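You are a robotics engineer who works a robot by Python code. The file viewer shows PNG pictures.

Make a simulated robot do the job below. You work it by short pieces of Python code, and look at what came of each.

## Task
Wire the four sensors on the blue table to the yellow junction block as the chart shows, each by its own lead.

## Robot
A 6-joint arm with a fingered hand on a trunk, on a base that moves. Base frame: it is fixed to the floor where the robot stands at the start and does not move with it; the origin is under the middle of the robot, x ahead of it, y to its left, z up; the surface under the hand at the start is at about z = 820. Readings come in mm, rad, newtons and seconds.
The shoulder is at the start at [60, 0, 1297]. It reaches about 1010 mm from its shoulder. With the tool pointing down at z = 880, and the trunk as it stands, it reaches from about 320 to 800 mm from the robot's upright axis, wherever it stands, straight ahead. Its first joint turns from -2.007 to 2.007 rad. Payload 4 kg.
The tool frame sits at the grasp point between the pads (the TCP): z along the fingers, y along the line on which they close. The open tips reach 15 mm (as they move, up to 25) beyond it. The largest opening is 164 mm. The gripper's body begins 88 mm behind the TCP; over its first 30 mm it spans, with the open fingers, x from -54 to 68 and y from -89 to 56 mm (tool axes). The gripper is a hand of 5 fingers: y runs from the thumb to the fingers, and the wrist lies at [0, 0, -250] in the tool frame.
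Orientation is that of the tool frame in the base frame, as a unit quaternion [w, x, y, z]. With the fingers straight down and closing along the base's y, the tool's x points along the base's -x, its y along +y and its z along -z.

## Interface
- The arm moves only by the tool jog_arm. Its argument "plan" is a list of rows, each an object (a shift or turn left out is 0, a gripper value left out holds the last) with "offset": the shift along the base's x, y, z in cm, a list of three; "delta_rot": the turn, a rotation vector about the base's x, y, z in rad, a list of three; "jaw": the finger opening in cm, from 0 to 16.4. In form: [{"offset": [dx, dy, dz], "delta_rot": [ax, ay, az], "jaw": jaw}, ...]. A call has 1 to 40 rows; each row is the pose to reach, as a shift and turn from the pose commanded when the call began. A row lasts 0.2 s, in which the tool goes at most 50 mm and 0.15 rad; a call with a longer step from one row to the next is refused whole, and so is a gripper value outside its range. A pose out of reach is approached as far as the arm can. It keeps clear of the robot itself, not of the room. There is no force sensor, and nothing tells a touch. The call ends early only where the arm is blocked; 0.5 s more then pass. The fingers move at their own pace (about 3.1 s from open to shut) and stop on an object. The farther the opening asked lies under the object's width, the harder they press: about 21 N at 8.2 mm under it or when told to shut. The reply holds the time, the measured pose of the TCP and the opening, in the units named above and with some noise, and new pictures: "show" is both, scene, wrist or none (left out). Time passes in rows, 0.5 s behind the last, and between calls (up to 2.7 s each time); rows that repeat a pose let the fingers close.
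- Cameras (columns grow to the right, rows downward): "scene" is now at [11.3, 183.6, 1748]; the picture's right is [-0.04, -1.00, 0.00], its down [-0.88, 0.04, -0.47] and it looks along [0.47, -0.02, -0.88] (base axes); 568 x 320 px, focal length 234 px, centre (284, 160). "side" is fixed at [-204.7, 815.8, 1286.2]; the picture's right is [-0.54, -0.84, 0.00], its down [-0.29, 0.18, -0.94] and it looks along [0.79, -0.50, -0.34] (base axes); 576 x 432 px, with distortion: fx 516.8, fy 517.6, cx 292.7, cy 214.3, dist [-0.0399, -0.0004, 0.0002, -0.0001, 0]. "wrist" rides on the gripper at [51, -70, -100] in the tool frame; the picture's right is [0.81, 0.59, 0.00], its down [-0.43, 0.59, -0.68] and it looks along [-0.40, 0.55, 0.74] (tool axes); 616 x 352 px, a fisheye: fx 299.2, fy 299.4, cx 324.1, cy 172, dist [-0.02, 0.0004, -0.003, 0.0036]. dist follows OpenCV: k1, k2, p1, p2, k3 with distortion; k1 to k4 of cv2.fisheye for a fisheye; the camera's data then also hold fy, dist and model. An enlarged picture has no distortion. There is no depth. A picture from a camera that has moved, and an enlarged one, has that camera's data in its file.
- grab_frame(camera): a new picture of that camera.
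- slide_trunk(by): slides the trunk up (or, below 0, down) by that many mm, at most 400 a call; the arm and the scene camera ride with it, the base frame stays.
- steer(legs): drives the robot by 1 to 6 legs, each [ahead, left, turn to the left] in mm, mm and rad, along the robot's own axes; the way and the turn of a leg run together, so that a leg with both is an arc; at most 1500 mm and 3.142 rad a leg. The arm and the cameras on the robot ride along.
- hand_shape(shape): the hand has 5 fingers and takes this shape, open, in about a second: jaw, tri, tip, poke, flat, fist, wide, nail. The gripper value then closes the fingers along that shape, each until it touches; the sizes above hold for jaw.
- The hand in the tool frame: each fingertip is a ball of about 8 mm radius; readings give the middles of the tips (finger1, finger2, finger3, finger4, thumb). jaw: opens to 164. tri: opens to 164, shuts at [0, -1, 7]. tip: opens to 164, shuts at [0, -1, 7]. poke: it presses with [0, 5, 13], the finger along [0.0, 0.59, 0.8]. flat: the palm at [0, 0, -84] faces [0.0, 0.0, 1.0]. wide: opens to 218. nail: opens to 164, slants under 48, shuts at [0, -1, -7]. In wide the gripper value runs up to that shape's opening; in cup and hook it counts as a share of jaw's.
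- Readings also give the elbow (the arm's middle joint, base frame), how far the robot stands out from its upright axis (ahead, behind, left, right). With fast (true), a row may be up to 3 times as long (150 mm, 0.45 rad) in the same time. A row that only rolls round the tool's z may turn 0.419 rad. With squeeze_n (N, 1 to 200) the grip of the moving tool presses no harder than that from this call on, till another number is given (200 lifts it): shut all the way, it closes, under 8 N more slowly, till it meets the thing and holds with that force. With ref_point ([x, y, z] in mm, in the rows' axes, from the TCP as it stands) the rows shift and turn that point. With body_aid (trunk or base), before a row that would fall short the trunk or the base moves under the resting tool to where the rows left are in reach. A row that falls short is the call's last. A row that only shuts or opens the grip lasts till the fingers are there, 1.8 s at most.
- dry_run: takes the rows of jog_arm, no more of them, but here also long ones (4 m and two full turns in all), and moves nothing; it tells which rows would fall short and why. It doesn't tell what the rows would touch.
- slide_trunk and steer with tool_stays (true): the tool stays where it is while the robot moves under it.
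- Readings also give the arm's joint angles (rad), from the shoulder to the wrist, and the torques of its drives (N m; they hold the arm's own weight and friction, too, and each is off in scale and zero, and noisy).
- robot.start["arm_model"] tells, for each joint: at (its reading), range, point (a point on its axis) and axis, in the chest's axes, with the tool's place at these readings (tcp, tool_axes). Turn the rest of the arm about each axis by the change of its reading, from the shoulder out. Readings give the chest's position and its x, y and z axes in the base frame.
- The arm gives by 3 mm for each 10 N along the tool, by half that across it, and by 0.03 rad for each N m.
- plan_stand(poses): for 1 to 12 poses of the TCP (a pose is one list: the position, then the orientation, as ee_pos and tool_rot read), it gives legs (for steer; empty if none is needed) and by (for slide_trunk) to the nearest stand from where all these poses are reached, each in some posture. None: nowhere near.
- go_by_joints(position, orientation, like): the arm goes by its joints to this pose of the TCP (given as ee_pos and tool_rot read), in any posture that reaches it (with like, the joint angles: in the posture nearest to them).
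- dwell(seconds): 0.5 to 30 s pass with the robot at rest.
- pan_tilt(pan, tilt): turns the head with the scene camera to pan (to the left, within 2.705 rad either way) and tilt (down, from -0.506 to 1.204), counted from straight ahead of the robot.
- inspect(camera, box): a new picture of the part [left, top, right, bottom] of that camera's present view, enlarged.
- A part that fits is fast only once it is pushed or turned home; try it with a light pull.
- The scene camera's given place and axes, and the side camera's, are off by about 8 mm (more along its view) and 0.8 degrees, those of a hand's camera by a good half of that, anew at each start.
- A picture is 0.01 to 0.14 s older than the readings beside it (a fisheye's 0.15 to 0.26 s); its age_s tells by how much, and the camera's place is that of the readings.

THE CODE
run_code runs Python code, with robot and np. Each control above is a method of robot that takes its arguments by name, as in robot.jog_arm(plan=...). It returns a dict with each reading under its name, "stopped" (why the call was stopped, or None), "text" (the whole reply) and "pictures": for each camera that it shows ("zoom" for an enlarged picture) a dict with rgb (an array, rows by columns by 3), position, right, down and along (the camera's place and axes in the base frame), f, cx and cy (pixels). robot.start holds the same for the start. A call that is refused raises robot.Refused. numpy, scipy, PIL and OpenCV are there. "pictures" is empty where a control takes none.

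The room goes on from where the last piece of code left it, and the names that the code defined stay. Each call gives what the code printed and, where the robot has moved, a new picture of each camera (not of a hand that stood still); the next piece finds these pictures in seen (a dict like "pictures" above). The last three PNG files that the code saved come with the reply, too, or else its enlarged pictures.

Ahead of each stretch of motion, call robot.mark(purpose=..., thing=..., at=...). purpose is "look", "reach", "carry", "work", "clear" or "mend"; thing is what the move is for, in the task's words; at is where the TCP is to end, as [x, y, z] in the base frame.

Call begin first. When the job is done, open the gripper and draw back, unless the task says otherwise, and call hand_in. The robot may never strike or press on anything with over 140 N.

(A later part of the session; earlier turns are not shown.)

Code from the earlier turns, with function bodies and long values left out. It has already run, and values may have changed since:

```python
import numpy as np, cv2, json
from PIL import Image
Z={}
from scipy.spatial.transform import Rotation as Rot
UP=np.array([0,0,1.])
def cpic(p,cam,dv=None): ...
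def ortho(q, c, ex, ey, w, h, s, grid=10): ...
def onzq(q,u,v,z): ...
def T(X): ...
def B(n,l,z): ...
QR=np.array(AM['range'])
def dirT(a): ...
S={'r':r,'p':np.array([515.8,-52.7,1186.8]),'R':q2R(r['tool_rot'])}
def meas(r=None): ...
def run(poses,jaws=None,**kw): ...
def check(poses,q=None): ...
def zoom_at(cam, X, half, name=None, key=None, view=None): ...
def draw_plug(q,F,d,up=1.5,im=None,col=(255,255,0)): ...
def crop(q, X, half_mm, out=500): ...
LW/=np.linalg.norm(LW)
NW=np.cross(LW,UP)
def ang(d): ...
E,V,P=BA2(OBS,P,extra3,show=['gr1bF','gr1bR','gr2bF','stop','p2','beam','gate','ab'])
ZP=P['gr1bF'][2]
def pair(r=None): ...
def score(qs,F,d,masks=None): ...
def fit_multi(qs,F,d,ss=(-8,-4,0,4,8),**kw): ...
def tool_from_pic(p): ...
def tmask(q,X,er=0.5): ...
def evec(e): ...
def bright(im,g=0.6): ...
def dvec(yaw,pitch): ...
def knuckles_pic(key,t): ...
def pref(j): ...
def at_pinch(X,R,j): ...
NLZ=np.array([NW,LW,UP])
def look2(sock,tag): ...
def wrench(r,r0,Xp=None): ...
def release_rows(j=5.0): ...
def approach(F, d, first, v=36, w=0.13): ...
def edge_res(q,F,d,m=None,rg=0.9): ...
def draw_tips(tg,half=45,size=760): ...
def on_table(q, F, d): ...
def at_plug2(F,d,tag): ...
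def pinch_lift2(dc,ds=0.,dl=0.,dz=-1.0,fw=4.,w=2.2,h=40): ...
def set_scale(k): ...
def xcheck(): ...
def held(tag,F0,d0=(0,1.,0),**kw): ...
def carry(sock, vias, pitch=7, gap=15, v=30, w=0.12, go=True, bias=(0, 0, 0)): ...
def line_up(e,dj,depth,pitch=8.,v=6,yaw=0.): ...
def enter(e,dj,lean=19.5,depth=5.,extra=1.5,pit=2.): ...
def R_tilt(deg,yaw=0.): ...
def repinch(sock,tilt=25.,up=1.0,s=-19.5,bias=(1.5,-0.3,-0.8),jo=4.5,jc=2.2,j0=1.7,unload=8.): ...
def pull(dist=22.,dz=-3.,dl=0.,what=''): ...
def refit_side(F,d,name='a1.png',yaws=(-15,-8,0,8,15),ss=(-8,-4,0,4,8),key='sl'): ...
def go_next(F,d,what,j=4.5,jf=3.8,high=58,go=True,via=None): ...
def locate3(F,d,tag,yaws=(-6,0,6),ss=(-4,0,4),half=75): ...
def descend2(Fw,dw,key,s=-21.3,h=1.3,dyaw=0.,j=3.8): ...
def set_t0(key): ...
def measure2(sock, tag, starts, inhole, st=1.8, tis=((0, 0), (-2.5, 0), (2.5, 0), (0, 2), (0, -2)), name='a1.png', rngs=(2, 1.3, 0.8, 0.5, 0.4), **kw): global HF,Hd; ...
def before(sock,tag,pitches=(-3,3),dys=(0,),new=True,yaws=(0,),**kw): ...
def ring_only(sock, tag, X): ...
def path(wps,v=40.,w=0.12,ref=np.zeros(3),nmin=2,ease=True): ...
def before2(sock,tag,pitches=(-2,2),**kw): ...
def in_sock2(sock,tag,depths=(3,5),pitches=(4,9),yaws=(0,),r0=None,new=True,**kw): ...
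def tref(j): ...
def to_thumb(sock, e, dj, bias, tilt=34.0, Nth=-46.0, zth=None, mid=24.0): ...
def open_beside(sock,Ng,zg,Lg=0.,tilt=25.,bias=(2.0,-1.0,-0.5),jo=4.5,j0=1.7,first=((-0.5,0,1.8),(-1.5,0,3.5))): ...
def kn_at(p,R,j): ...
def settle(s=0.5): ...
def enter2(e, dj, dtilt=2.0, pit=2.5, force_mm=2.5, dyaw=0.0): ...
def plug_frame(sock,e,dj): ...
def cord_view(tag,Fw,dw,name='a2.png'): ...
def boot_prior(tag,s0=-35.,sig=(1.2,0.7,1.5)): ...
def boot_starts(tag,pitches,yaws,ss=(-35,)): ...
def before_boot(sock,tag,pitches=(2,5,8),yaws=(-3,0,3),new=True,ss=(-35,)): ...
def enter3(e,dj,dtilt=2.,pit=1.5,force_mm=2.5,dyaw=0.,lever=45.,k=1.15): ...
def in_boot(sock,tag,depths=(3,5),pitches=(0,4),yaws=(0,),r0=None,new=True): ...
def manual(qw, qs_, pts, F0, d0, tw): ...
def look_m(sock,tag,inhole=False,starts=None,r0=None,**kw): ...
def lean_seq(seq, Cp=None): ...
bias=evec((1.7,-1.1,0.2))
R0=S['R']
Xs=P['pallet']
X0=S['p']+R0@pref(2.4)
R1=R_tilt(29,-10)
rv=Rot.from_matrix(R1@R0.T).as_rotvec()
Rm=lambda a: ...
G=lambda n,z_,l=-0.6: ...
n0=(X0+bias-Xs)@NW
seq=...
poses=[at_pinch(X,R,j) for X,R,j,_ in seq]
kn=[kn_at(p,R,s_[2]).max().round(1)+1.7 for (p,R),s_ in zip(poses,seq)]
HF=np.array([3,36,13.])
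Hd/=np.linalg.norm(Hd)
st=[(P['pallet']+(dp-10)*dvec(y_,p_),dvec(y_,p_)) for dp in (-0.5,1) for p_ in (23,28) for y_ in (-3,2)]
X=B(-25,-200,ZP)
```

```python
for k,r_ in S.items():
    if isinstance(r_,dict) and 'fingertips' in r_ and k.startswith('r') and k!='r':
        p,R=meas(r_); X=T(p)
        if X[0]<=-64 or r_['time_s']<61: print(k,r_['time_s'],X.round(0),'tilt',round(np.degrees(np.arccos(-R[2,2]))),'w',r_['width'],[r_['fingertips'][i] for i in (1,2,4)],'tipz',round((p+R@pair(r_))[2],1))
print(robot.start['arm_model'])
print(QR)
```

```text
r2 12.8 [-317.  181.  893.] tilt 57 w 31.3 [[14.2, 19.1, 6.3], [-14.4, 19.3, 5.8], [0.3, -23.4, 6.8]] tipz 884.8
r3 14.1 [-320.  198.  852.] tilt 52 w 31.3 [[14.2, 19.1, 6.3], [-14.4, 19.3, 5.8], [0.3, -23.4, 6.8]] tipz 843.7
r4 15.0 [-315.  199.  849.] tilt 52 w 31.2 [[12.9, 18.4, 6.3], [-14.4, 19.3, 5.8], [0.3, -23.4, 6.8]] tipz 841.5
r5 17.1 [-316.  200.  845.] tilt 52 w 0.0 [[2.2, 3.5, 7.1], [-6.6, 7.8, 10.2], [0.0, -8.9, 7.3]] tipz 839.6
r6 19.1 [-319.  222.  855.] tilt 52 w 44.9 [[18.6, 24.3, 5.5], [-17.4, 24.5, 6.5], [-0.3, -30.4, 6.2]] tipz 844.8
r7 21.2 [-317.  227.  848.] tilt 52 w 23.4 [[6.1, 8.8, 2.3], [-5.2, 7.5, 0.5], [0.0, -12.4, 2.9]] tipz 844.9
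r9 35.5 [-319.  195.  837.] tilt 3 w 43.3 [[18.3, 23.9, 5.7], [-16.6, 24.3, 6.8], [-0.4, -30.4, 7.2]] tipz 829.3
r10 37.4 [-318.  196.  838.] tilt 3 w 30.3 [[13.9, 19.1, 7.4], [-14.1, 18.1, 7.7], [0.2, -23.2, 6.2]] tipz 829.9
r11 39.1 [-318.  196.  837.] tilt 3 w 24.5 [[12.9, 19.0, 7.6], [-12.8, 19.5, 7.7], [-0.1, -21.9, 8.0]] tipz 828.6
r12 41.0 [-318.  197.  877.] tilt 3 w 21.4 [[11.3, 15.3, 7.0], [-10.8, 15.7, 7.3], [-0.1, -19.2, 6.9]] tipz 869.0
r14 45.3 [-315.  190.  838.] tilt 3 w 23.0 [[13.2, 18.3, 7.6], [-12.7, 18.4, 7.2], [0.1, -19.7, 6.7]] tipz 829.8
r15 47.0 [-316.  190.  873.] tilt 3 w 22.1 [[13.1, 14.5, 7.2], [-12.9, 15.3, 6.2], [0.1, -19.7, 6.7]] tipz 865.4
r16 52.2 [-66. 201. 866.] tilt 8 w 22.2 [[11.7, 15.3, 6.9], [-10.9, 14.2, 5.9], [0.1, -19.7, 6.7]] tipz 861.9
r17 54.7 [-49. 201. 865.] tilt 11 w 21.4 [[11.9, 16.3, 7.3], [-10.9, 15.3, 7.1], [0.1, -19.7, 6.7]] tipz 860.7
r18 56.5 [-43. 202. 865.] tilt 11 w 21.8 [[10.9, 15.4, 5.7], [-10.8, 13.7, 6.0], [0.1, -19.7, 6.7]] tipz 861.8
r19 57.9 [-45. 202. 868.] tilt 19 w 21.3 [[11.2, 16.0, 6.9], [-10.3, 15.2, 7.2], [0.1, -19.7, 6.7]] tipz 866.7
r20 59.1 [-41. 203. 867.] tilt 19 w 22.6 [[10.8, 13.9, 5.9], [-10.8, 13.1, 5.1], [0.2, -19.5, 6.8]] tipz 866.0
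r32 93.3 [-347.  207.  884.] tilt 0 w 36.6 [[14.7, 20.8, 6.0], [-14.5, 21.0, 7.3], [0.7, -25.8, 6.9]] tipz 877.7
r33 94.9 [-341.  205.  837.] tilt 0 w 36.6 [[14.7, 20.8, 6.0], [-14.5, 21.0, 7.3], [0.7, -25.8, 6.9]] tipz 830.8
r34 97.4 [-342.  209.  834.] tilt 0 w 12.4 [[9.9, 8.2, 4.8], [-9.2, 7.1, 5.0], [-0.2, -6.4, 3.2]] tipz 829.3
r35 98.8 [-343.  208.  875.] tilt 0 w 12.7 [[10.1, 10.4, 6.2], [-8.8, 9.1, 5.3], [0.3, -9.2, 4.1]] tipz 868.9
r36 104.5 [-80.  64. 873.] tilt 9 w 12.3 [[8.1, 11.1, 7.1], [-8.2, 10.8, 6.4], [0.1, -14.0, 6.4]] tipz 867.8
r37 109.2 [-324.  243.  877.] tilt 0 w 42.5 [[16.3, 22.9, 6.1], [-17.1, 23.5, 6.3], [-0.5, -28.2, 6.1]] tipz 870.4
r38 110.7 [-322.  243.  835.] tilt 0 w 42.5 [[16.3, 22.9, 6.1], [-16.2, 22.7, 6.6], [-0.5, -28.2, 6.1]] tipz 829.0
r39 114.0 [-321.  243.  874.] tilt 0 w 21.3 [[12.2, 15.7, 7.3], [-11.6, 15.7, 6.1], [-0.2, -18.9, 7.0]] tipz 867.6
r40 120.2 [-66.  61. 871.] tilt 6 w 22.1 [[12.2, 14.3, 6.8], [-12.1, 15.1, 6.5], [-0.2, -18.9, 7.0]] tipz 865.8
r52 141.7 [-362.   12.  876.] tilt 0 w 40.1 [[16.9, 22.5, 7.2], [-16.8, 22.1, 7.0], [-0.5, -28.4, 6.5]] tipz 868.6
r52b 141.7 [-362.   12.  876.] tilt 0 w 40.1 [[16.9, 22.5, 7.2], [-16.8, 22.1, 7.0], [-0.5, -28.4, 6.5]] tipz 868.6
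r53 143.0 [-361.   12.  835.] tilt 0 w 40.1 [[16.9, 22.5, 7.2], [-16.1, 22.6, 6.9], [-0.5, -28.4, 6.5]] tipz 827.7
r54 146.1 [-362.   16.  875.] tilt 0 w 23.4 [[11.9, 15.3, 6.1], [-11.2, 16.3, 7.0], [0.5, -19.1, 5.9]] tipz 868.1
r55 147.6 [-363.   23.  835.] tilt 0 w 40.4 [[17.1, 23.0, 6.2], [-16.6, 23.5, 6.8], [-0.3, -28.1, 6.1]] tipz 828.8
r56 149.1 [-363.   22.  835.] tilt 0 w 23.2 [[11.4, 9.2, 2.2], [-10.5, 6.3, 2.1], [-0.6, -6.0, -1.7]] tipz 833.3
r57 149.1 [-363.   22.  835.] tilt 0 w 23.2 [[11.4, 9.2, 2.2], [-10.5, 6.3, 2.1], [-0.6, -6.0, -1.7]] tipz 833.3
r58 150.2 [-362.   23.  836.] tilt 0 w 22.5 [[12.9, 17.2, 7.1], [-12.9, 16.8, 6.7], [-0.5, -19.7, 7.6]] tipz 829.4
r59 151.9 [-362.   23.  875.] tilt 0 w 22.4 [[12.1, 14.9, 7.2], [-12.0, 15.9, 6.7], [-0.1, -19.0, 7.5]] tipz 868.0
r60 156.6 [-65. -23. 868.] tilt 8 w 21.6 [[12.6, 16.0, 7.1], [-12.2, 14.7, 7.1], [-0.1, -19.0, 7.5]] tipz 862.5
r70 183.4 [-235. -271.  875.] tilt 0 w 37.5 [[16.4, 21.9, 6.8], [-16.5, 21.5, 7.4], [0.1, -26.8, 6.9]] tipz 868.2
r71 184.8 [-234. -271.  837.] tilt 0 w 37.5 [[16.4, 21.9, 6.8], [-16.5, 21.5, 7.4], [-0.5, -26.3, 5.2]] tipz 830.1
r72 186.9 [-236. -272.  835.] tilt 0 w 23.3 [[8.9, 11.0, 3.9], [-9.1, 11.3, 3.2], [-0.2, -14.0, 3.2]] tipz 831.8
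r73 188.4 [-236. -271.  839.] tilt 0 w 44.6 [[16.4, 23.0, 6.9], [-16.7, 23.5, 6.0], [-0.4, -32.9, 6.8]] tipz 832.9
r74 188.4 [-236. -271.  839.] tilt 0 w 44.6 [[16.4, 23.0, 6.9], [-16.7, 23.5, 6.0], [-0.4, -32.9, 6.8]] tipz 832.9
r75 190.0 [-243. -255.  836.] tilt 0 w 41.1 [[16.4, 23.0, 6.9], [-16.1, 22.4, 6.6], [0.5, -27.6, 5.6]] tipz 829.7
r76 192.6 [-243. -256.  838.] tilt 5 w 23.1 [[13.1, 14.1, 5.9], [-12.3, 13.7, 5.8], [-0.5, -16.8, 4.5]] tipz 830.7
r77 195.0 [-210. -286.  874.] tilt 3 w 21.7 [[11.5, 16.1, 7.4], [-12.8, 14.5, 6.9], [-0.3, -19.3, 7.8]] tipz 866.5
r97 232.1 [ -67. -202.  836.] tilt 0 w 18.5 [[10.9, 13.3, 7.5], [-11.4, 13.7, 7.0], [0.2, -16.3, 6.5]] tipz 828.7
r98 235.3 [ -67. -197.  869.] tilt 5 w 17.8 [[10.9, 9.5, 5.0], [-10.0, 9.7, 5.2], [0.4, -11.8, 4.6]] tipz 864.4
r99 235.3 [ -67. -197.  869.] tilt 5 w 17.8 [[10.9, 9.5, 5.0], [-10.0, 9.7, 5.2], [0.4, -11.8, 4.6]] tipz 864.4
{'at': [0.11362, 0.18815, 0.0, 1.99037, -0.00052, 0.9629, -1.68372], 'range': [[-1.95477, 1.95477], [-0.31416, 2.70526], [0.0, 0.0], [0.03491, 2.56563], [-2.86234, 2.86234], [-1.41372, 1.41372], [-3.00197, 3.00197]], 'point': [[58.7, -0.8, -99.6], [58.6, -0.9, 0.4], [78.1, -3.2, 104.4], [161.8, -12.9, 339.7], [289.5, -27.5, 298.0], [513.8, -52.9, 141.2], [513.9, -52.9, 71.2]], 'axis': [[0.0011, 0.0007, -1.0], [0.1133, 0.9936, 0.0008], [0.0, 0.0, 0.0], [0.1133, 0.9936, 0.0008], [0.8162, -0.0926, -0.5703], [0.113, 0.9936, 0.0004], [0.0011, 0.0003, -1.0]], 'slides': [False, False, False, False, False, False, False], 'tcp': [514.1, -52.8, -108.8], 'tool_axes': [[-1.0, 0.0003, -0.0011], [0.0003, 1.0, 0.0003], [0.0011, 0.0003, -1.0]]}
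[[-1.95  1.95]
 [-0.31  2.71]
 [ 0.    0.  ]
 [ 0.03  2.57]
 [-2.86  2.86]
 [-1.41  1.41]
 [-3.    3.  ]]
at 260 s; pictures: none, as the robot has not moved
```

```python
qs_=cpic(Z['s110'],'side'); qw=cpic(Z['w110'],'wrist'); set_t0('w110')
a=onzq(qs_,268,213,ZP); b=onzq(qs_,342,233,ZP); print(T(a),T(b))
d0=(a-b)/np.linalg.norm(a-b); best=None
for dy in (-10,0,10):
    d_=Rot.from_rotvec(UP*np.radians(dy)).apply(d0)
    F1,d1=fit_multi([qs_],b+38*d_,d_,ss=(-3,0,3),flat=True,z=ZP,skip=('pin','tip')); sc=score([qs_],F1,d1)
    if best is None or sc>best[0]: best=(sc,F1,d1)
sc,F,d=best; print('side',sc,T(F),ang(d))
m=tmask(qw,F); F1,d1=fit_multi([qw],F,d,ss=(-3,0,3),flat=True,z=ZP,masks=[m],skip=('pin','tip')); Fw,dw=on_table(qw,F1,d1); print('wrist',T(Fw),ang(dw),'t0',NLZ@S['t0'])
ims=[draw_plug(crop(qs_,F-14*d,35,600),F,d,1),draw_plug(crop(qw,Fw-14*dw,35,600),Fw,dw,1)]
Image.fromarray(np.hstack(ims)).save('a1.png')
zs=zoom_at('side',F-50*d,48,None,'tmp'); im=ortho(cpic(zs,'side'),F-50*d-4.5*UP,np.cross(d,UP),-d,80,140,6,grid=10); Image.fromarray(bright(im,0.75)).save('a2.png')
```

```text
[  -8.29 -204.03  827.47] [ -44.93 -204.52  827.47]
side 67.58154476946297 [ -10.17 -204.3   827.47] [-4.47 -3.72]
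score 49 free dz 0.4
wrist [ -10.34 -202.86  827.47] [0.16 0.  ] t0 [ 0.96 -0.17  0.1 ]
at 260 s; pictures: a1.png, a2.png
```

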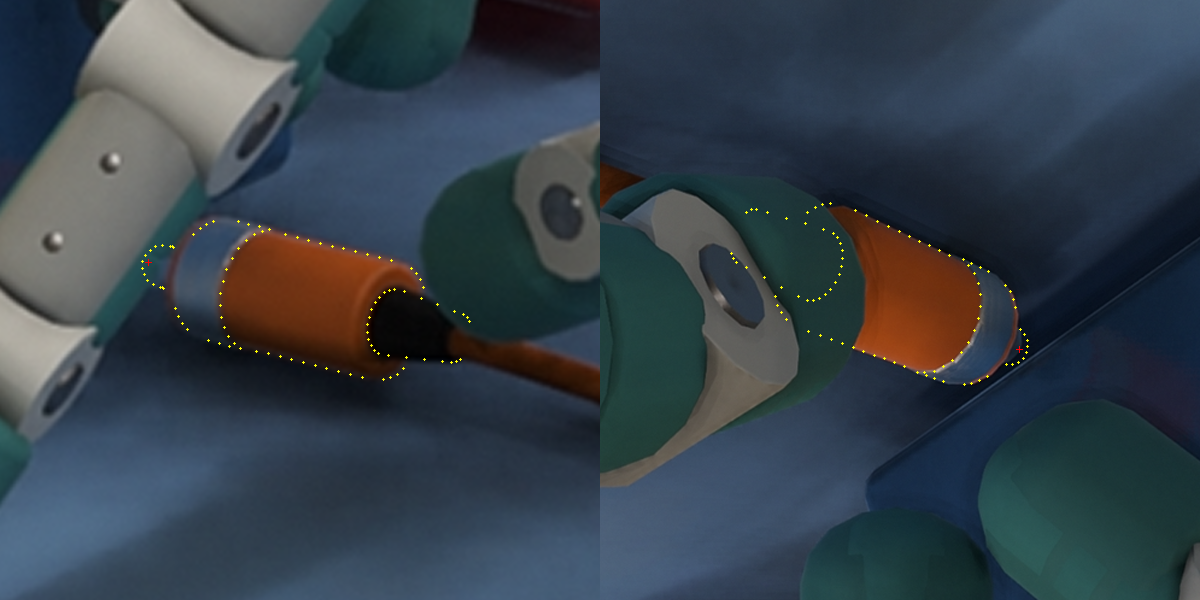

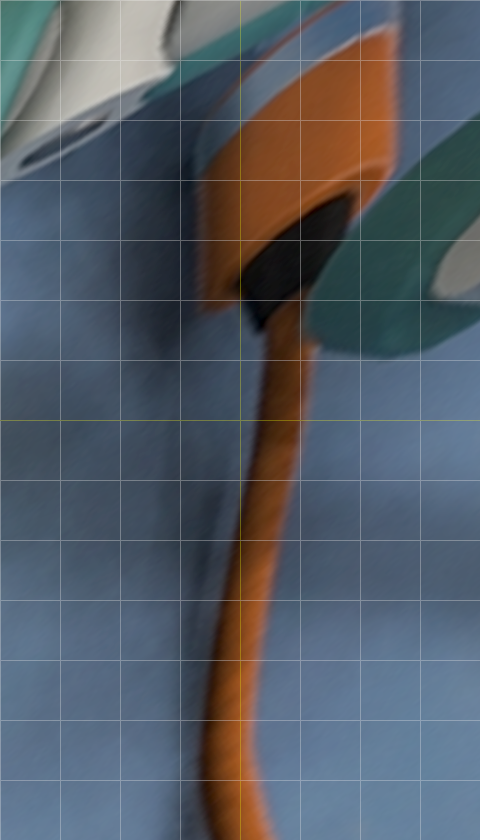

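```python
pt,Rt=tool_from_pic(Z['w110']); o=S['p']-pt; print('cmd-picture',NLZ@o); o=evec((-0.6,0.0,0.3))
dw=dirT(-0.5); Xg=Fw-35*dw+1.2*UP+o
R0=S['R']; X0=S['p']+R0@pref(2.0); R1=R_tilt(0,-8); rv=Rot.from_matrix(R1@R0.T).as_rotvec(); Rm=lambda a:Rot.from_rotvec(rv*a).as_matrix()@R0
def G(a,zf): X=X0+a*(Xg-X0); X[2]=X0[2]+zf*(Xg[2]-X0[2]); return X
seq=[(G(.1,0),Rm(.1),2.4,3.4),(G(.4,.05),Rm(.35),3.2,None),(G(.72,.2),Rm(.62),3.4,None),(G(.93,.42),Rm(.85),3.4,None),(G(1,.68),R1,3.4,None),(G(1,.9),R1,3.4,None),(G(1,.98),R1,3.4,None),(Xg,R1,3.4,None)]
poses=[at_pinch(X,R,j) for X,R,j,_ in seq]; check(poses)
kn=[kn_at(p,R,s_[2]).max().round(1)+1.7 for (p,R),s_ in zip(poses,seq)]; print(kn,[round((p+R@tref(s_[2]))[2]) for (p,R),s_ in zip(poses,seq)]); assert max(kn)<0
robot.mark(purpose='mend',thing='orange plug that fell in front of the PALLET EYE',at=poses[-1][0].tolist())
r=run(poses,[s_[3] for s_ in seq],squeeze_n=5); settle()
Fw,dw=at_plug2(Fw,dw,'111'); cord_view('111',Fw,dw)
```

```text
cmd-picture [ 0.02 -0.4   0.02]
8 rows; q min [-0.32  0.76  0.    1.08 -0.14  0.39  0.07] max [-0.29  1.01  0.    1.54 -0.    1.06  0.24] step [0.01 0.07 0.   0.13 0.08 0.2  0.09]
[np.float64(-10.600000000000001), np.float64(-11.4), np.float64(-10.700000000000001), np.float64(-9.0), np.float64(-6.8), np.float64(-6.8), np.float64(-6.8), np.float64(-6.8)] [845, 845, 846, 844, 839, 832, 830, 829]
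t 262.2 stopped None tcp(T) [ -65.2  -200.48  837.5 ] err [ 0.7  -0.73  1.73] rot err mrad [-1.56  1.25  1.36] w 32.9
  q [-0.29  1.    0.    1.09 -0.    1.05  0.07] tq [  1.79 -23.95   0.57  -8.84  -0.01  -0.12  -0.06] chest z 1097.9
  tips f2,f3,th [[14.6, 19.9, 7.3], [-15.1, 20.1, 6.7], [0.1, -25.0, 6.8]]
t 262.7 stopped None tcp(T) [ -65.2  -200.48  837.5 ] err [ 0.7  -0.73  1.73] rot err mrad [-1.56  1.25  1.36] w 32.9
  q [-0.29  1.    0.    1.09 -0.    1.04  0.07] tq [  1.34 -23.72  -0.06 -10.19  -0.05   0.    -0.02] chest z 1097.9
  tips f2,f3,th [[14.6, 19.9, 7.3], [-15.1, 20.1, 6.7], [0.1, -25.0, 6.8]]
score 29 free dz 2.0
tips rel plug (s,right,up) [[-35.2, -14.4, 1.1], [-38.0, 15.2, 1.8], [-81.3, -4.5, 1.7]] in hand [ 3.86 56.41  8.39] [ 0.1   0.99 -0.  ]
reading: tips rel side estimate [[-33.3, -13.8, 2.7], [-36.9, 15.7, 3.3], [-79.7, -5.2, 3.3]]
at 263 s; pictures: scene, wrist, side, a1.png, a2.png
```

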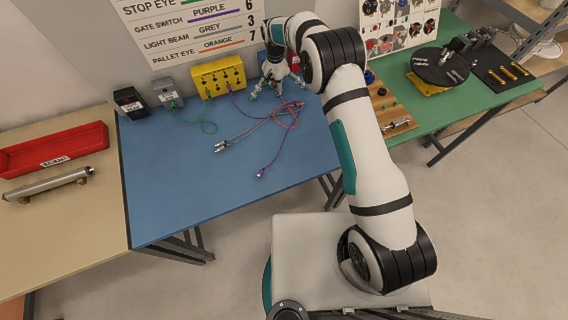

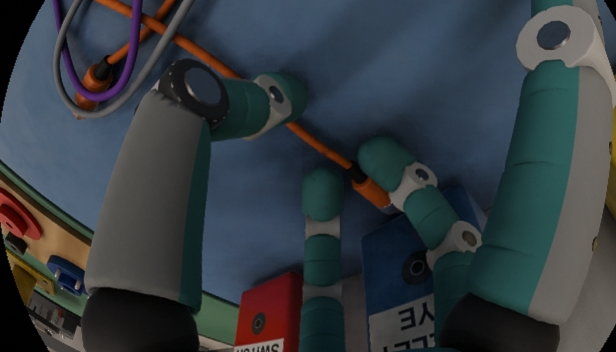

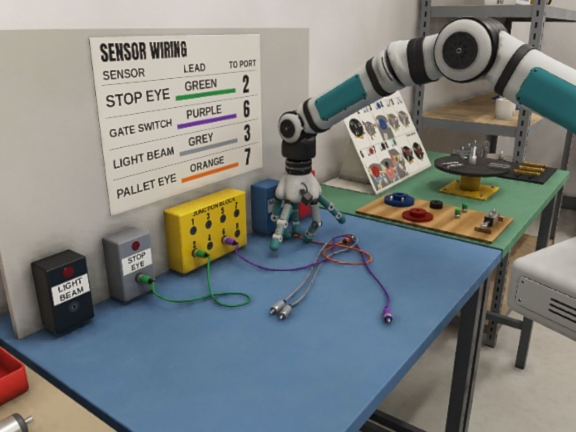

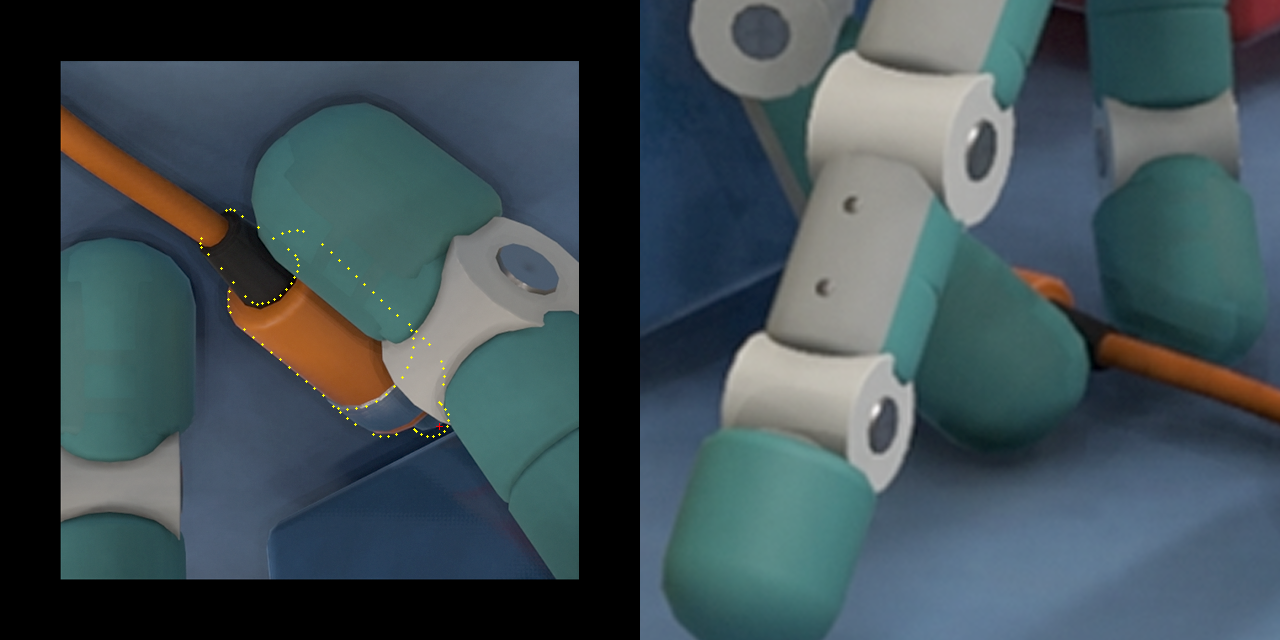

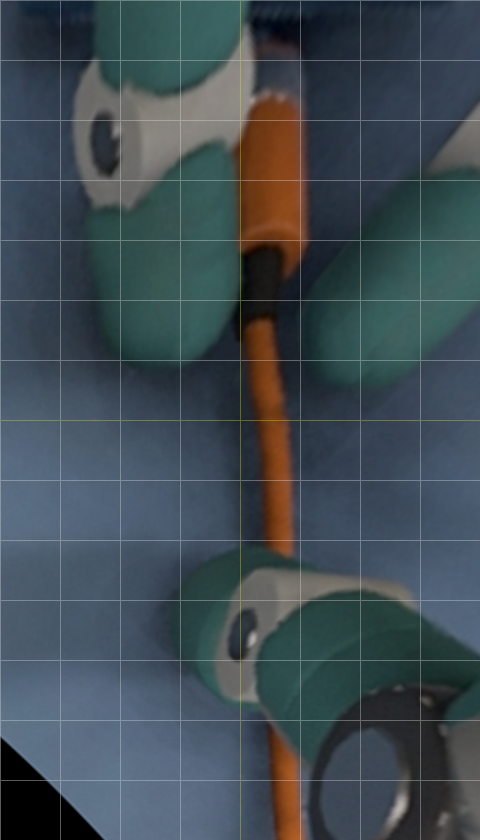

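```python
R0=S['R']; X0=S['p']+R0@pref(3.4); dd=dirT(-1); yw=lambda a:Rot.from_rotvec(UP*np.radians(a)).as_matrix()@R0
seq=[(X0+0.6*dd-1.2*UP,yw(1),2.7,2.7),(X0+1.4*dd-1.8*UP+0.3*LW,yw(2.5),2.0,2.0),(X0+2.0*dd-2.0*UP+0.3*LW,yw(3.5),1.6,1.4),(X0+2.6*dd-2.3*UP+0.3*LW,yw(4),1.4,None),(X0+3.2*dd-2.6*UP+0.3*LW,yw(4),1.4,None)]
poses=[at_pinch(X,R,j) for X,R,j,_ in seq]
kn=[kn_at(p,R,s_[2]).max().round(1)+1.7 for (p,R),s_ in zip(poses,seq)]; print(kn); assert max(kn)<0
r0=S['r']; r=run(poses,[s_[3] for s_ in seq],squeeze_n=5); settle(); print('force',wrench(S['r'],r0)[0])
Fw,dw=at_plug2(Fw,dw,'112')
```

```text
[np.float64(-6.2), np.float64(-5.8), np.float64(-5.5), np.float64(-5.1), np.float64(-4.5)]
t 264.1 stopped None tcp(T) [ -53.39 -201.23  833.5 ] err [1.38 0.24 0.33] rot err mrad [-1.97 -6.01 -2.83] w 16.8
  q [-0.29  1.04  0.    1.02 -0.    1.07  0.  ] tq [  1.69 -23.29   0.03  -9.32  -0.12  -0.53  -0.02] chest z 1098.0
  tips f2,f3,th [[9.7, 9.1, 5.2], [-10.5, 9.9, 5.2], [-0.2, -13.4, 5.3]]
t 264.6 stopped None tcp(T) [ -53.3  -201.27  833.5 ] err [1.47 0.21 0.33] rot err mrad [-3.16 -7.62 -2.83] w 16.8
  q [-0.29  1.04  0.    1.02 -0.    1.07  0.  ] tq [  2.06 -23.06   0.21  -8.9   -0.07  -0.43   0.04] chest z 1098.0
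  tips f2,f3,th [[9.7, 9.1, 5.2], [-10.5, 9.9, 5.2], [-0.4, -12.4, 3.7]]
force [ 1.51 -0.68 -3.27]
score 39 free dz -3.3
tips rel plug (s,right,up) [[-34.9, -11.8, 1.4], [-35.5, 8.4, 1.6], [-57.0, -3.3, 2.9]] in hand [ 0.35 44.69  6.91] [0.07 1.   0.01]
reading: tips rel side estimate [[-34.6, -9.0, 0.8], [-34.5, 11.2, 1.0], [-56.4, 0.3, 2.3]]
at 265 s; pictures: scene, wrist, side, a1.png
```

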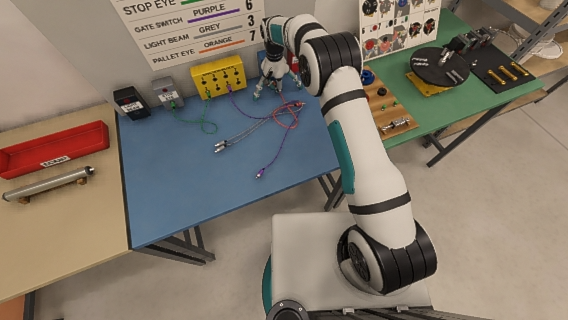

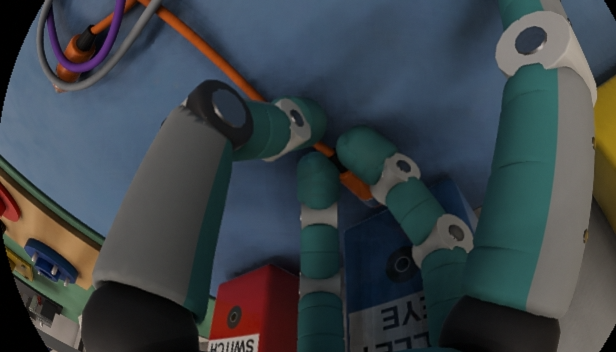

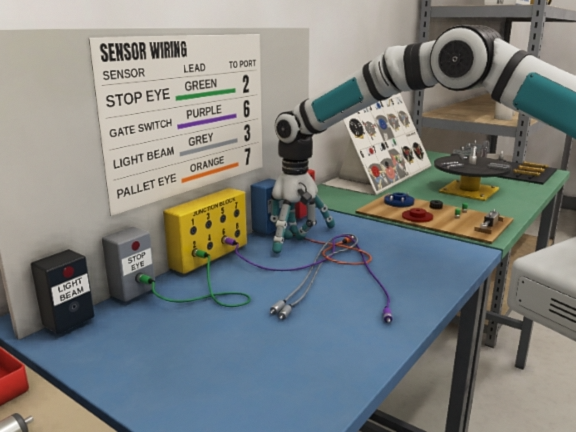

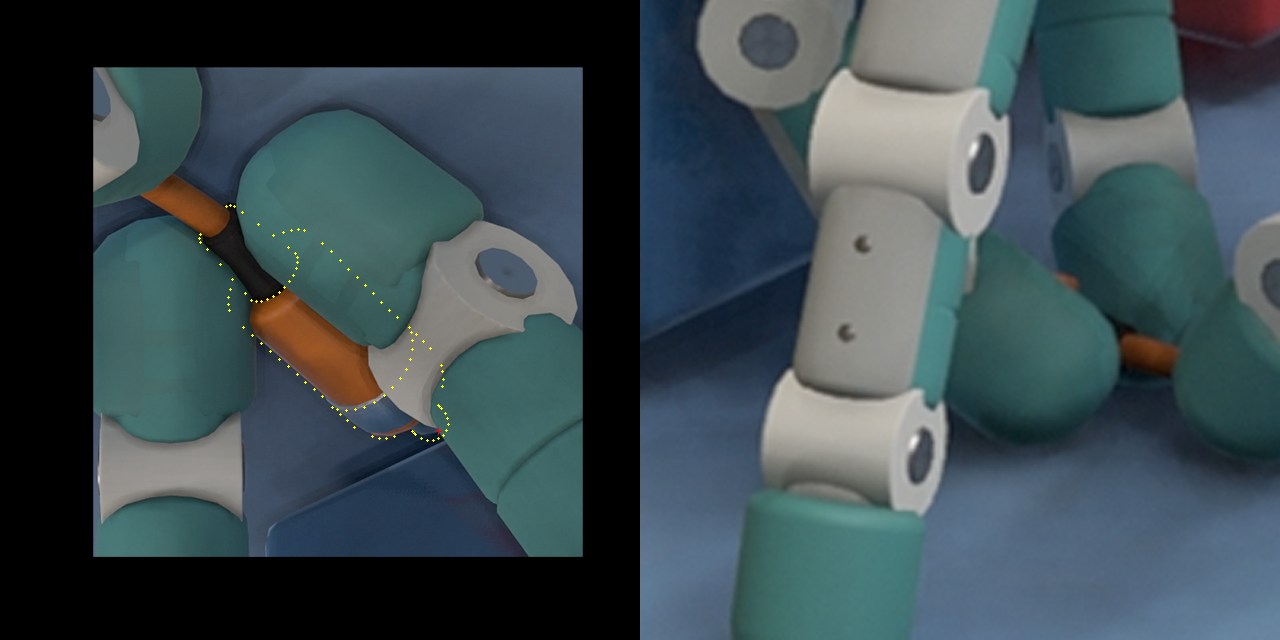

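```python
bias=evec((1.6,-0.6,-0.4)); refb=np.array([0,7.0,3.5]); R0=S['R']; X0=S['p']+R0@refb
R1=R_tilt(12,-2.5); rv=Rot.from_matrix(R1@R0.T).as_rotvec(); Rm=lambda a:Rot.from_rotvec(rv*a).as_matrix()@R0
Xg=P['pallet']+evec((-54,0,0))-bias
def G(a,zf): X=X0+a*(Xg-X0); X[2]=X0[2]+zf*(Xg[2]-X0[2]); return X
seq=[(G(.15,.08),Rm(0),None),(G(.45,.25),Rm(.15),None),(G(.75,.45),Rm(.4),1.0),(G(.95,.65),Rm(.65),None),(G(1,.83),Rm(.87),None),(G(1,.96),R1,None),(Xg,R1,None)]
poses=[(X-R@refb,R) for X,R,_ in seq]; check(poses)
robot.mark(purpose='carry',thing='orange lead to the PALLET EYE socket',at=poses[-1][0].tolist())
r=run(poses[:2],None,squeeze_n=5) if False else None
r=run(poses,[s_[2] for s_ in seq],squeeze_n=13); settle(); S['free']=S['r']
def look_b(sock,tag,pit=(2,8,14),inhole=False,starts=None,r0=None,yaws=(2,),**kw):
    p,R=meas(); Xp=p+R@pair()+evec((1.2,-0.3,-0.2)); X=Xp+R@np.array([0,26,4.])
    zoom_at('side',X,48,None,'s'+tag); zoom_at('wrist',X,66,None,'w'+tag,'w'+tag); S['r'+tag]=S['r']
    b_,_,_=ring_only(sock,tag,P[sock]); print('ring',np.round(b_,2))
    if starts is None:
        starts=[]
        for a in pit:
            for y_ in yaws:
                d_=R@np.array([np.sin(np.radians(y_)),np.cos(np.radians(a)),np.sin(np.radians(a))]); d_/=np.linalg.norm(d_); starts.append((Xp-1.5*UP+35*d_,d_))
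    tis=((b_[2],b_[1]),) if b_[0]>650 and max(abs(b_[1]),abs(b_[2]))<2.5 else ((0,0),)
    out=measure2(sock,tag,starts,inhole,tis=tis,rngs=(1.6,1,.7,.5,.4),sk=(),pr=boot_prior(tag,sig=(1.5,0.8,4.)),**kw)
    if r0 is not None: print('force',wrench(S['r'],r0)[0])
    return out
e,dj,t=look_b('pallet','113')
```

```text
7 rows; q min [-0.29  0.82  0.    1.02 -0.    0.76 -0.04] max [-0.29  1.04  0.    1.35  0.01  1.08 -0.  ] step [0.   0.06 0.   0.09 0.   0.09 0.01]
t 266.5 stopped None tcp(T) [ -63.98 -200.09  868.1 ] err [-0.44 -0.09  0.03] rot err mrad [-4.35  3.56  0.86] w 12.5
  q [-0.29  0.81  0.    1.36  0.01  0.76 -0.04] tq [  1.73 -22.67  -0.47  -9.84  -0.08  -0.18   0.  ] chest z 1097.9
  tips f2,f3,th [[9.1, 7.6, 5.2], [-9.7, 8.9, 5.1], [-0.2, -9.1, 3.8]]
t 267.0 stopped None tcp(T) [ -63.95 -200.    868.  ] err [-0.41  0.   -0.07] rot err mrad [-4.35  3.56  0.86] w 11.7
  q [-0.29  0.81  0.    1.36  0.01  0.76 -0.04] tq [  1.88 -22.47   0.28  -9.9    0.03  -0.34  -0.1 ] chest z 1097.9
  tips f2,f3,th [[9.1, 7.6, 5.2], [-10.1, 8.9, 5.8], [-0.7, -9.8, 4.4]]
ring [375.     0.05   0.5 ]
score 40.5 tip-socket [-8.67  1.87  3.21] yaw,pitch [4.36 9.  ] shift [ 0.59 -0.56  0.19]
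score 34.3 tip-socket [-10.01  -2.59  -4.06] yaw,pitch [-2.52 -2.04] shift [-0.46 -0.1   0.89]
score 31.1 tip-socket [-6.5  -3.82  1.93] yaw,pitch [-4.84 10.02] shift [-0.52 -0.16  0.74]
in hand [ 3.14 41.79  8.88] [0.12 0.99 0.05] tips rel plug [[-33.4, -10.1, 1.9], [-34.3, 9.2, 1.8], [-51.8, -2.4, 2.1]]
knuckles [-24.22 -32.57 -42.69] tilt 12.0 true-cmd [ 1.83 -1.03 -0.49]
at 267 s; pictures: scene, wrist, side, a1.png
```

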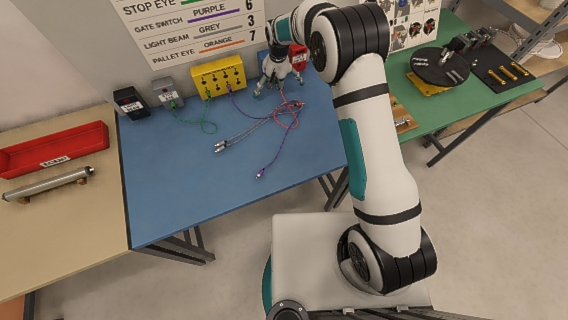

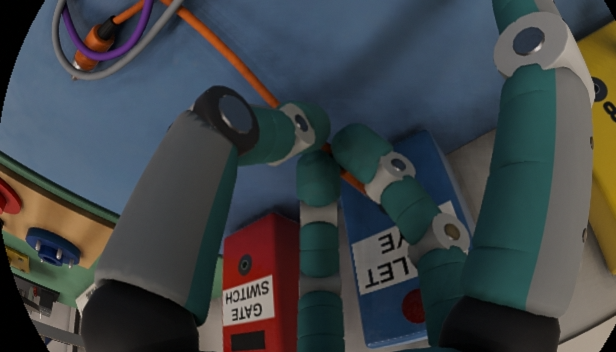

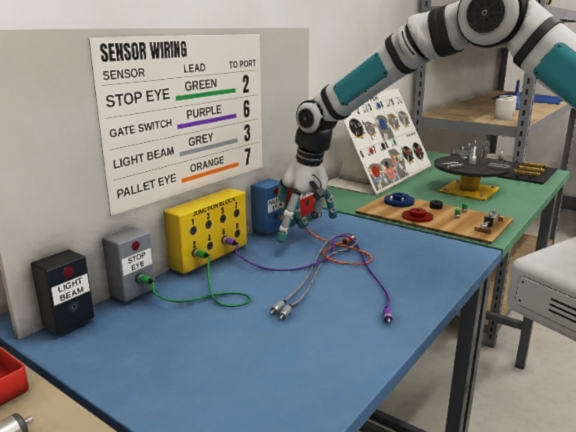

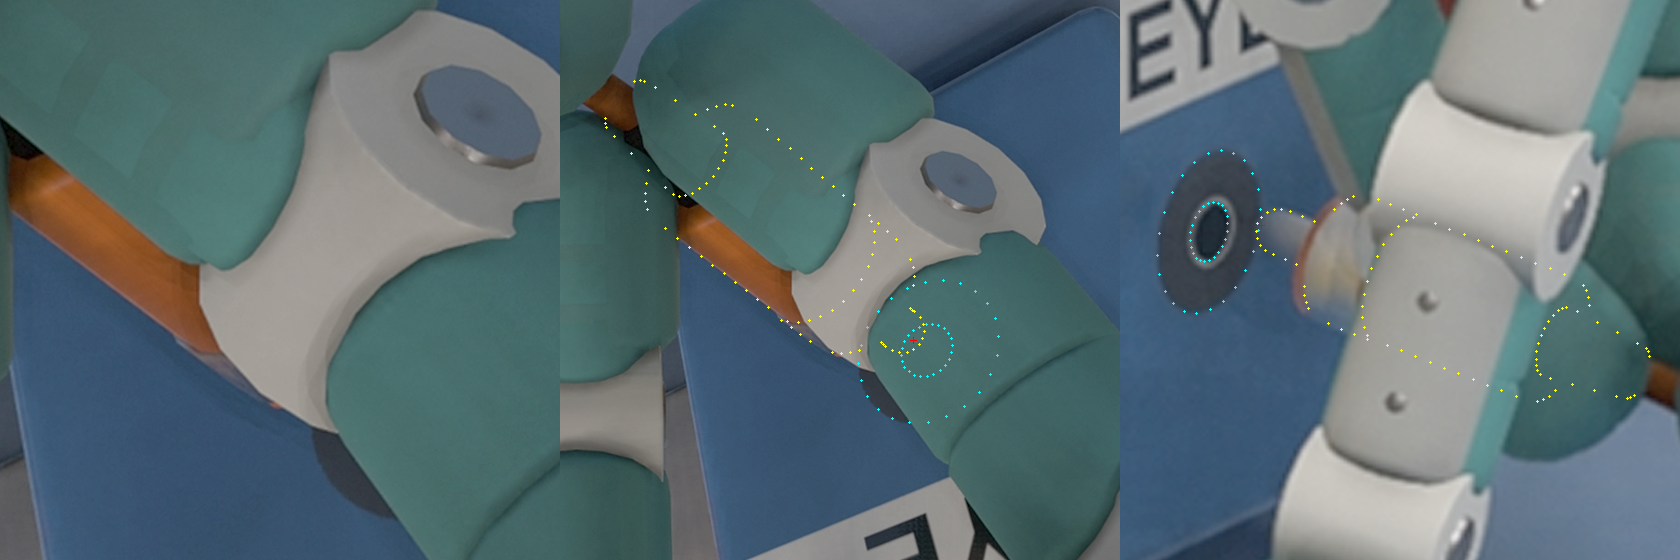

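```python
r=line_up(e,dj,-2.5,pitch=4.,v=5,yaw=1.5); settle(); S['free']=S['r']
p,R=meas(); F0=p+R@HF+evec((1.4,-0.6,-0.3)); d0=R@Hd; y_,p_=ang(d0)
st=[(F0-34*d0+34*dvec(y_+b,p_+a),dvec(y_+b,p_+a)) for a,b in ((0,0),(-3,-2),(3,2),(-2,2),(2,-2))]
e,dj,t=look_b('pallet','114',starts=st)
```

```text
knuckles [-15.01 -26.34 -38.76]
t 268.5 stopped None tcp(T) [ -57.08 -199.94  868.2 ] err [ 0.27 -0.7  -1.25] rot err mrad [1.28 0.12 2.56] w 9.5
  q [-0.29  0.88  0.    1.22 -0.01  0.91  0.03] tq [  1.04 -23.95  -0.22  -9.61  -0.05  -0.35  -0.06] chest z 1097.9
  tips f2,f3,th [[8.2, 11.6, 6.8], [-8.1, 10.9, 7.4], [-0.6, -13.5, 6.6]]
t 269.0 stopped None tcp(T) [ -56.98 -199.97  868.2 ] err [ 0.37 -0.73 -1.25] rot err mrad [1.28 0.12 2.56] w 9.5
  q [-0.29  0.88  0.    1.22 -0.01  0.91  0.02] tq [  1.9  -22.98  -0.16 -10.08  -0.08  -0.2   -0.07] chest z 1097.9
  tips f2,f3,th [[8.2, 11.6, 6.8], [-8.1, 10.0, 6.7], [-0.6, -13.5, 6.6]]
ring [265.2   -0.25   0.5 ]
score 15.2 tip-socket [ -5.43   8.42 -15.06] yaw,pitch [ 12.96 -13.65] shift [-1.34 -0.1   1.04]
score 14.2 tip-socket [-4.24  2.05  4.1 ] yaw,pitch [4.4  9.65] shift [-1.41 -0.06  1.07]
score 13.7 tip-socket [-3.69 -3.99 -6.19] yaw,pitch [-3.28 -2.96] shift [-1.38 -0.11  0.99]
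in hand [ 9.43 38.44 21.57] [0.31 0.89 0.34] tips rel plug [[-29.3, -7.8, 4.6], [-35.7, 7.2, 3.1], [-54.3, -7.2, -4.3]]
knuckles [-13.02 -22.77 -34.09] tilt 7.0 true-cmd [ 0.62 -0.97  0.37]
at 269 s; pictures: scene, wrist, side, a1.png
```

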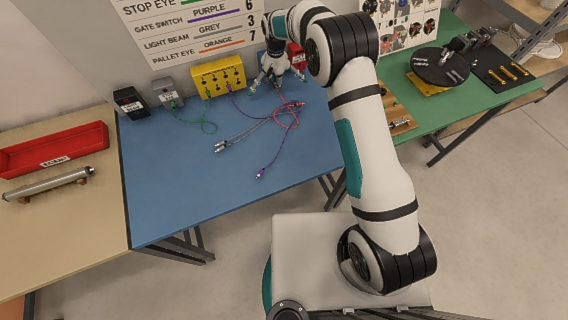

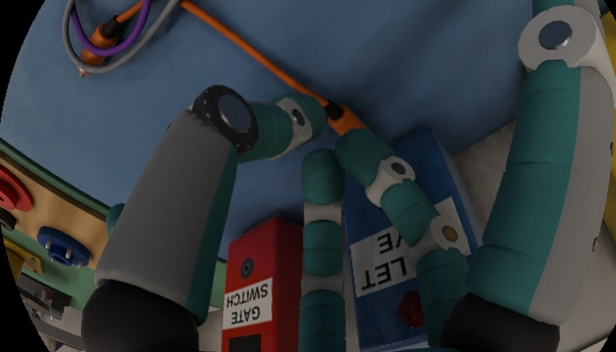

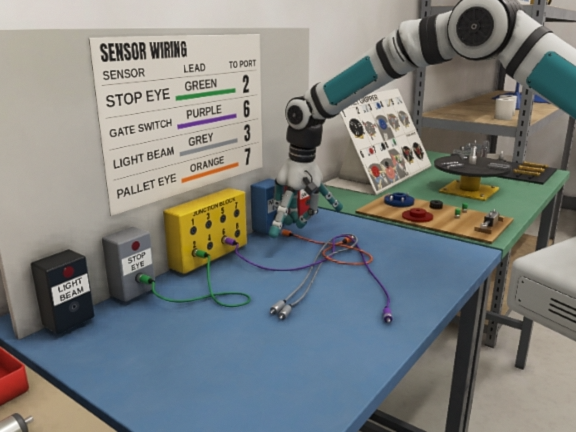

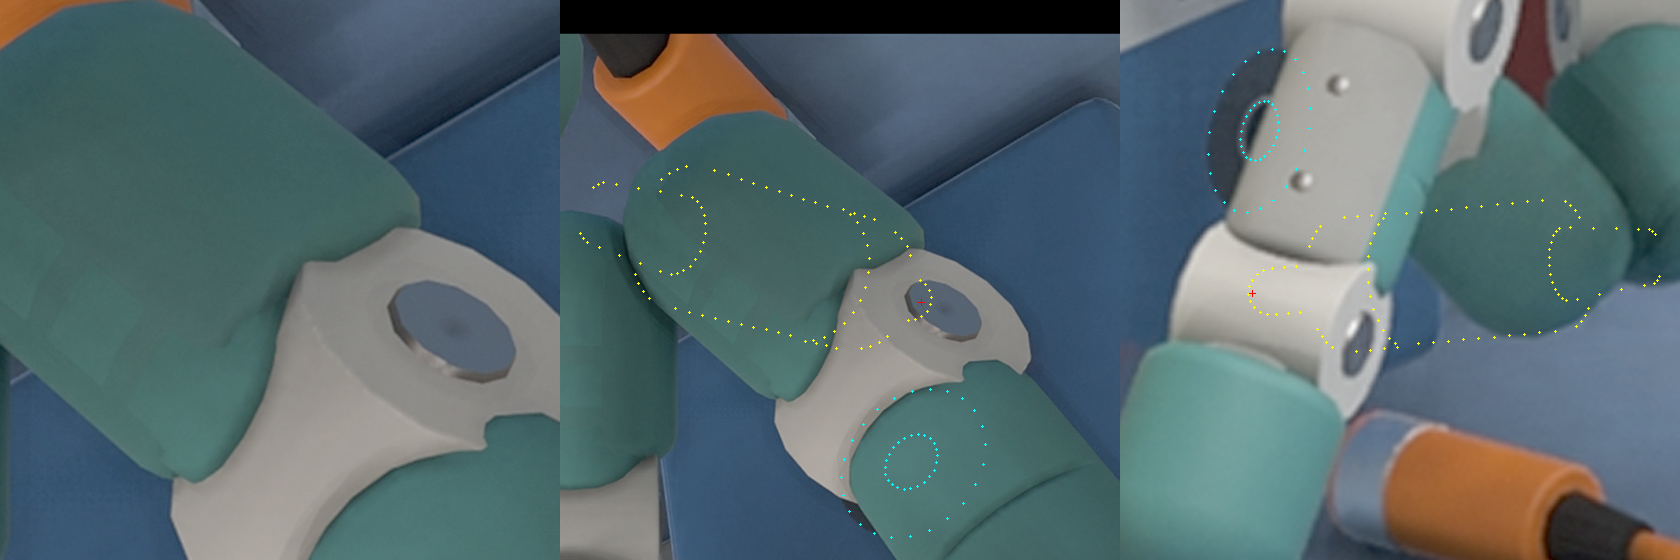

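```python
X=B(-25,-200,ZP)
zs=zoom_at('side',X,48,'a2.png','s115'); zw=zoom_at('wrist',X-10*NW,75,None,'w115','w115'); S['r115']=S['r']
qs_=cpic(Z['s115'],'side'); qw=cpic(Z['w115'],'wrist'); set_t0('w115')
best=None
for dy in (-10,0,10):
  for l in (-205,-198):
    d_=dirT(dy); F0=B(-12,l,ZP)
    F1,d1=fit_multi([qs_],F0,d_,ss=(-5,0,5),flat=True,z=ZP,skip=('pin','tip')); sc=score([qs_],F1,d1)
    if best is None or sc>best[0]: best=(sc,F1,d1)
sc,F,d=best; print('side',sc,T(F),ang(d)); d[2]=0
m=tmask(qw,F); F1,d1=fit_multi([qw],F,d,ss=(-3,0,3),flat=True,z=ZP,masks=[m],skip=('pin','tip')); Fw,dw=on_table(qw,F1,d1); print('wrist',T(Fw),ang(dw),'t0',NLZ@S['t0'])
ims=[draw_plug(crop(qs_,F-14*d,35,600),F,d,1),draw_plug(crop(qw,Fw-14*dw,35,600),Fw,dw,1)]
Image.fromarray(np.hstack(ims)).save('a1.png'); cord_view('115',Fw,dw,'a3.png')
```

```text
side 70.76552952191275 [ -12.48 -204.52  827.47] [-4.09 -1.98]
score 46 free dz 2.5
wrist [ -11.53 -203.21  827.47] [-2.37  0.  ] t0 [ 0.81 -0.46 -1.18]
at 269 s; pictures: a2.png, a1.png, a3.png
```

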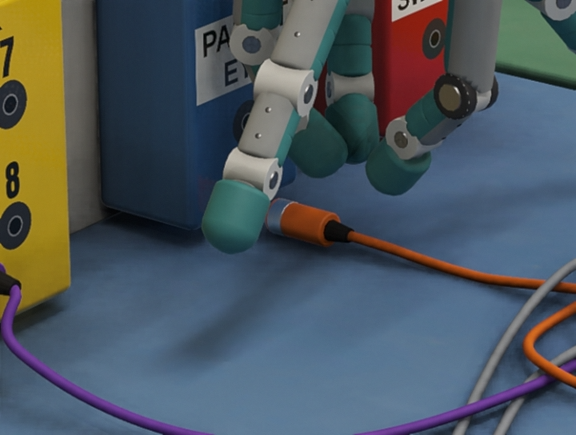

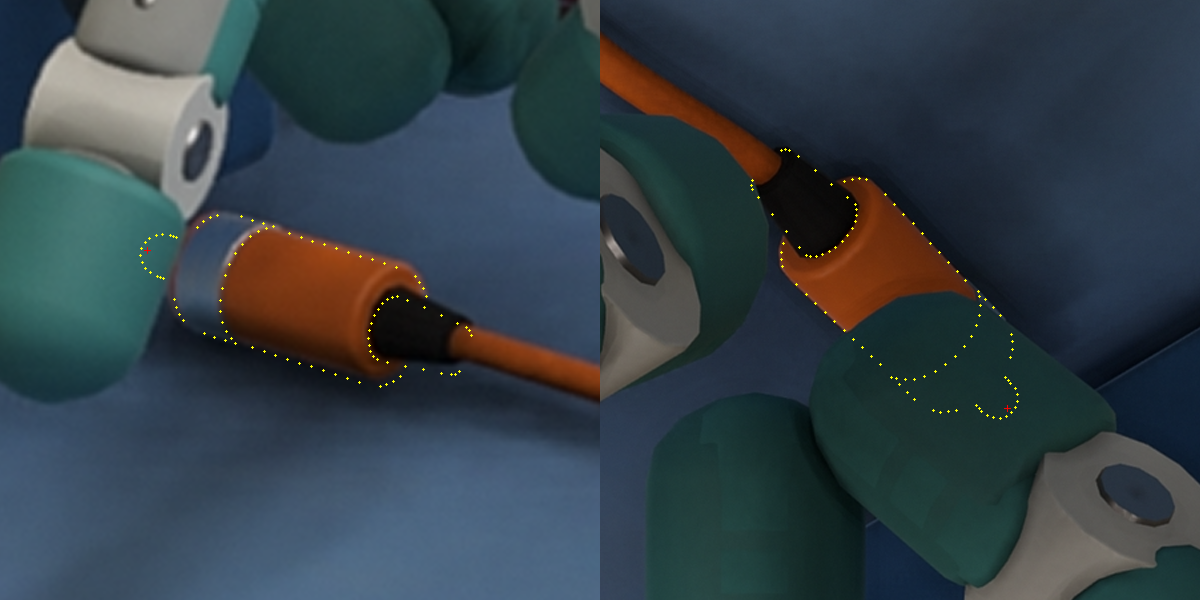

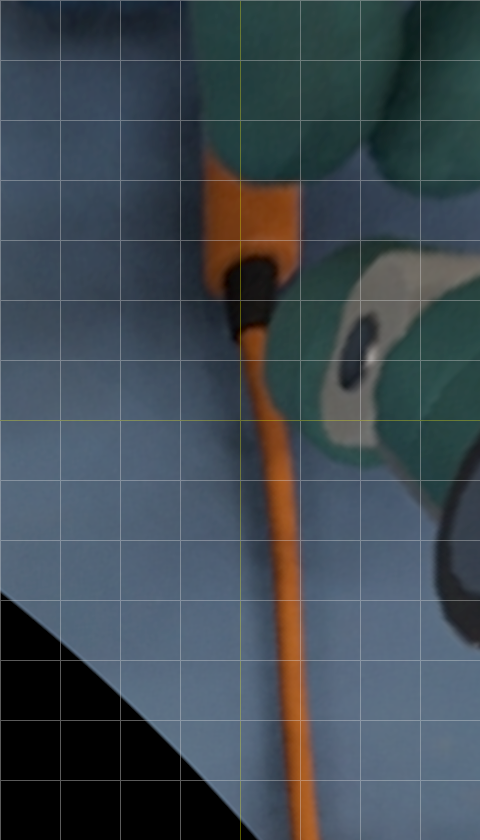

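```python
dw=dirT(-2.8); o=evec((-0.8,0.1,0.3)); Xg=Fw-35.5*dw+1.3*UP+o
R0=S['R']; X0=S['p']+R0@pref(1.0); R1=R_tilt(-1.5,-10.5); rv=Rot.from_matrix(R1@R0.T).as_rotvec(); Rm=lambda a:Rot.from_rotvec(rv*a).as_matrix()@R0
def G(a,zf): X=X0+a*(Xg-X0); X[2]=X0[2]+zf*(Xg[2]-X0[2]); return X
seq=[(G(.3,.08),Rm(.25),1.6,3.0),(G(.7,.32),Rm(.65),2.6,None),(G(1,.62),R1,3.0,None),(G(1,.88),R1,3.0,None),(G(1,.99),R1,3.0,None),(Xg,R1,2.5,2.3),(Xg+0.3*dw-0.5*UP,R1,1.9,1.6),(Xg+0.3*dw-0.5*UP,R1,1.6,None)]
bk=-dirT(-8)
seq+=[(Xg+a*bk+0.3*UP,R1,1.6,None) for a in (2,8,15,20,22)]
poses=[at_pinch(X,R,j) for X,R,j,_ in seq]; check(poses)
kn=[kn_at(p,R,s_[2]).max().round(1)+1.7 for (p,R),s_ in zip(poses,seq)]; print(kn); assert max(kn)<0
robot.mark(purpose='mend',thing='orange plug that fell in front of the PALLET EYE',at=poses[-1][0].tolist())
r=run(poses,[s_[3] for s_ in seq],squeeze_n=3); settle()
Fw,dw=at_plug2(Fw+20*bk,dirT(-5),'116')
```

```text
13 rows; q min [-0.29  0.91  0.    1.01 -0.01  0.97  0.05] max [-0.29  1.05  0.    1.18  0.    1.11  0.11] step [0.   0.05 0.   0.07 0.01 0.08 0.03]
[np.float64(-11.3), np.float64(-8.600000000000001), np.float64(-6.0), np.float64(-6.0), np.float64(-6.0), np.float64(-5.8), np.float64(-5.3999999999999995), np.float64(-5.3), np.float64(-7.6000000000000005), np.float64(-13.600000000000001), np.float64(-20.5), np.float64(-25.5), np.float64(-27.400000000000002)]
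t 272.1 stopped None tcp(T) [ -80.46 -196.71  836.3 ] err [ 1.59 -0.7  -0.2 ] rot err mrad [-1.7  -2.2  -0.57] w 18.6
  q [-0.29  0.97  0.    1.15  0.01  1.04  0.11] tq [  1.35 -23.55   0.11  -9.6    0.03   0.06   0.03] chest z 1097.9
  tips f2,f3,th [[9.5, 11.1, 5.7], [-9.7, 12.9, 5.6], [-0.4, -14.3, 5.0]]
t 272.6 stopped None tcp(T) [ -80.46 -196.71  836.2 ] err [ 1.59 -0.7  -0.3 ] rot err mrad [-1.7  -2.2  -0.57] w 18.6
  q [-0.29  0.97  0.    1.15  0.01  1.04  0.11] tq [  1.1  -23.8    0.63  -9.84  -0.07   0.05  -0.05] chest z 1097.9
  tips f2,f3,th [[9.5, 11.1, 5.7], [-9.7, 12.9, 5.6], [-0.4, -14.3, 5.0]]
score 17 free dz -2.2
tips rel plug (s,right,up) [[-39.0, -9.9, 3.6], [-40.7, 9.3, 3.6], [-65.8, -4.7, 4.9]] in hand [ 6.66 51.36  8.22] [ 0.18  0.98 -0.03]
reading: tips rel side estimate [[-37.4, -7.8, 2.7], [-37.5, 11.5, 2.8], [-63.7, -0.4, 4.1]]
at 273 s; pictures: scene, wrist, side, a1.png
```

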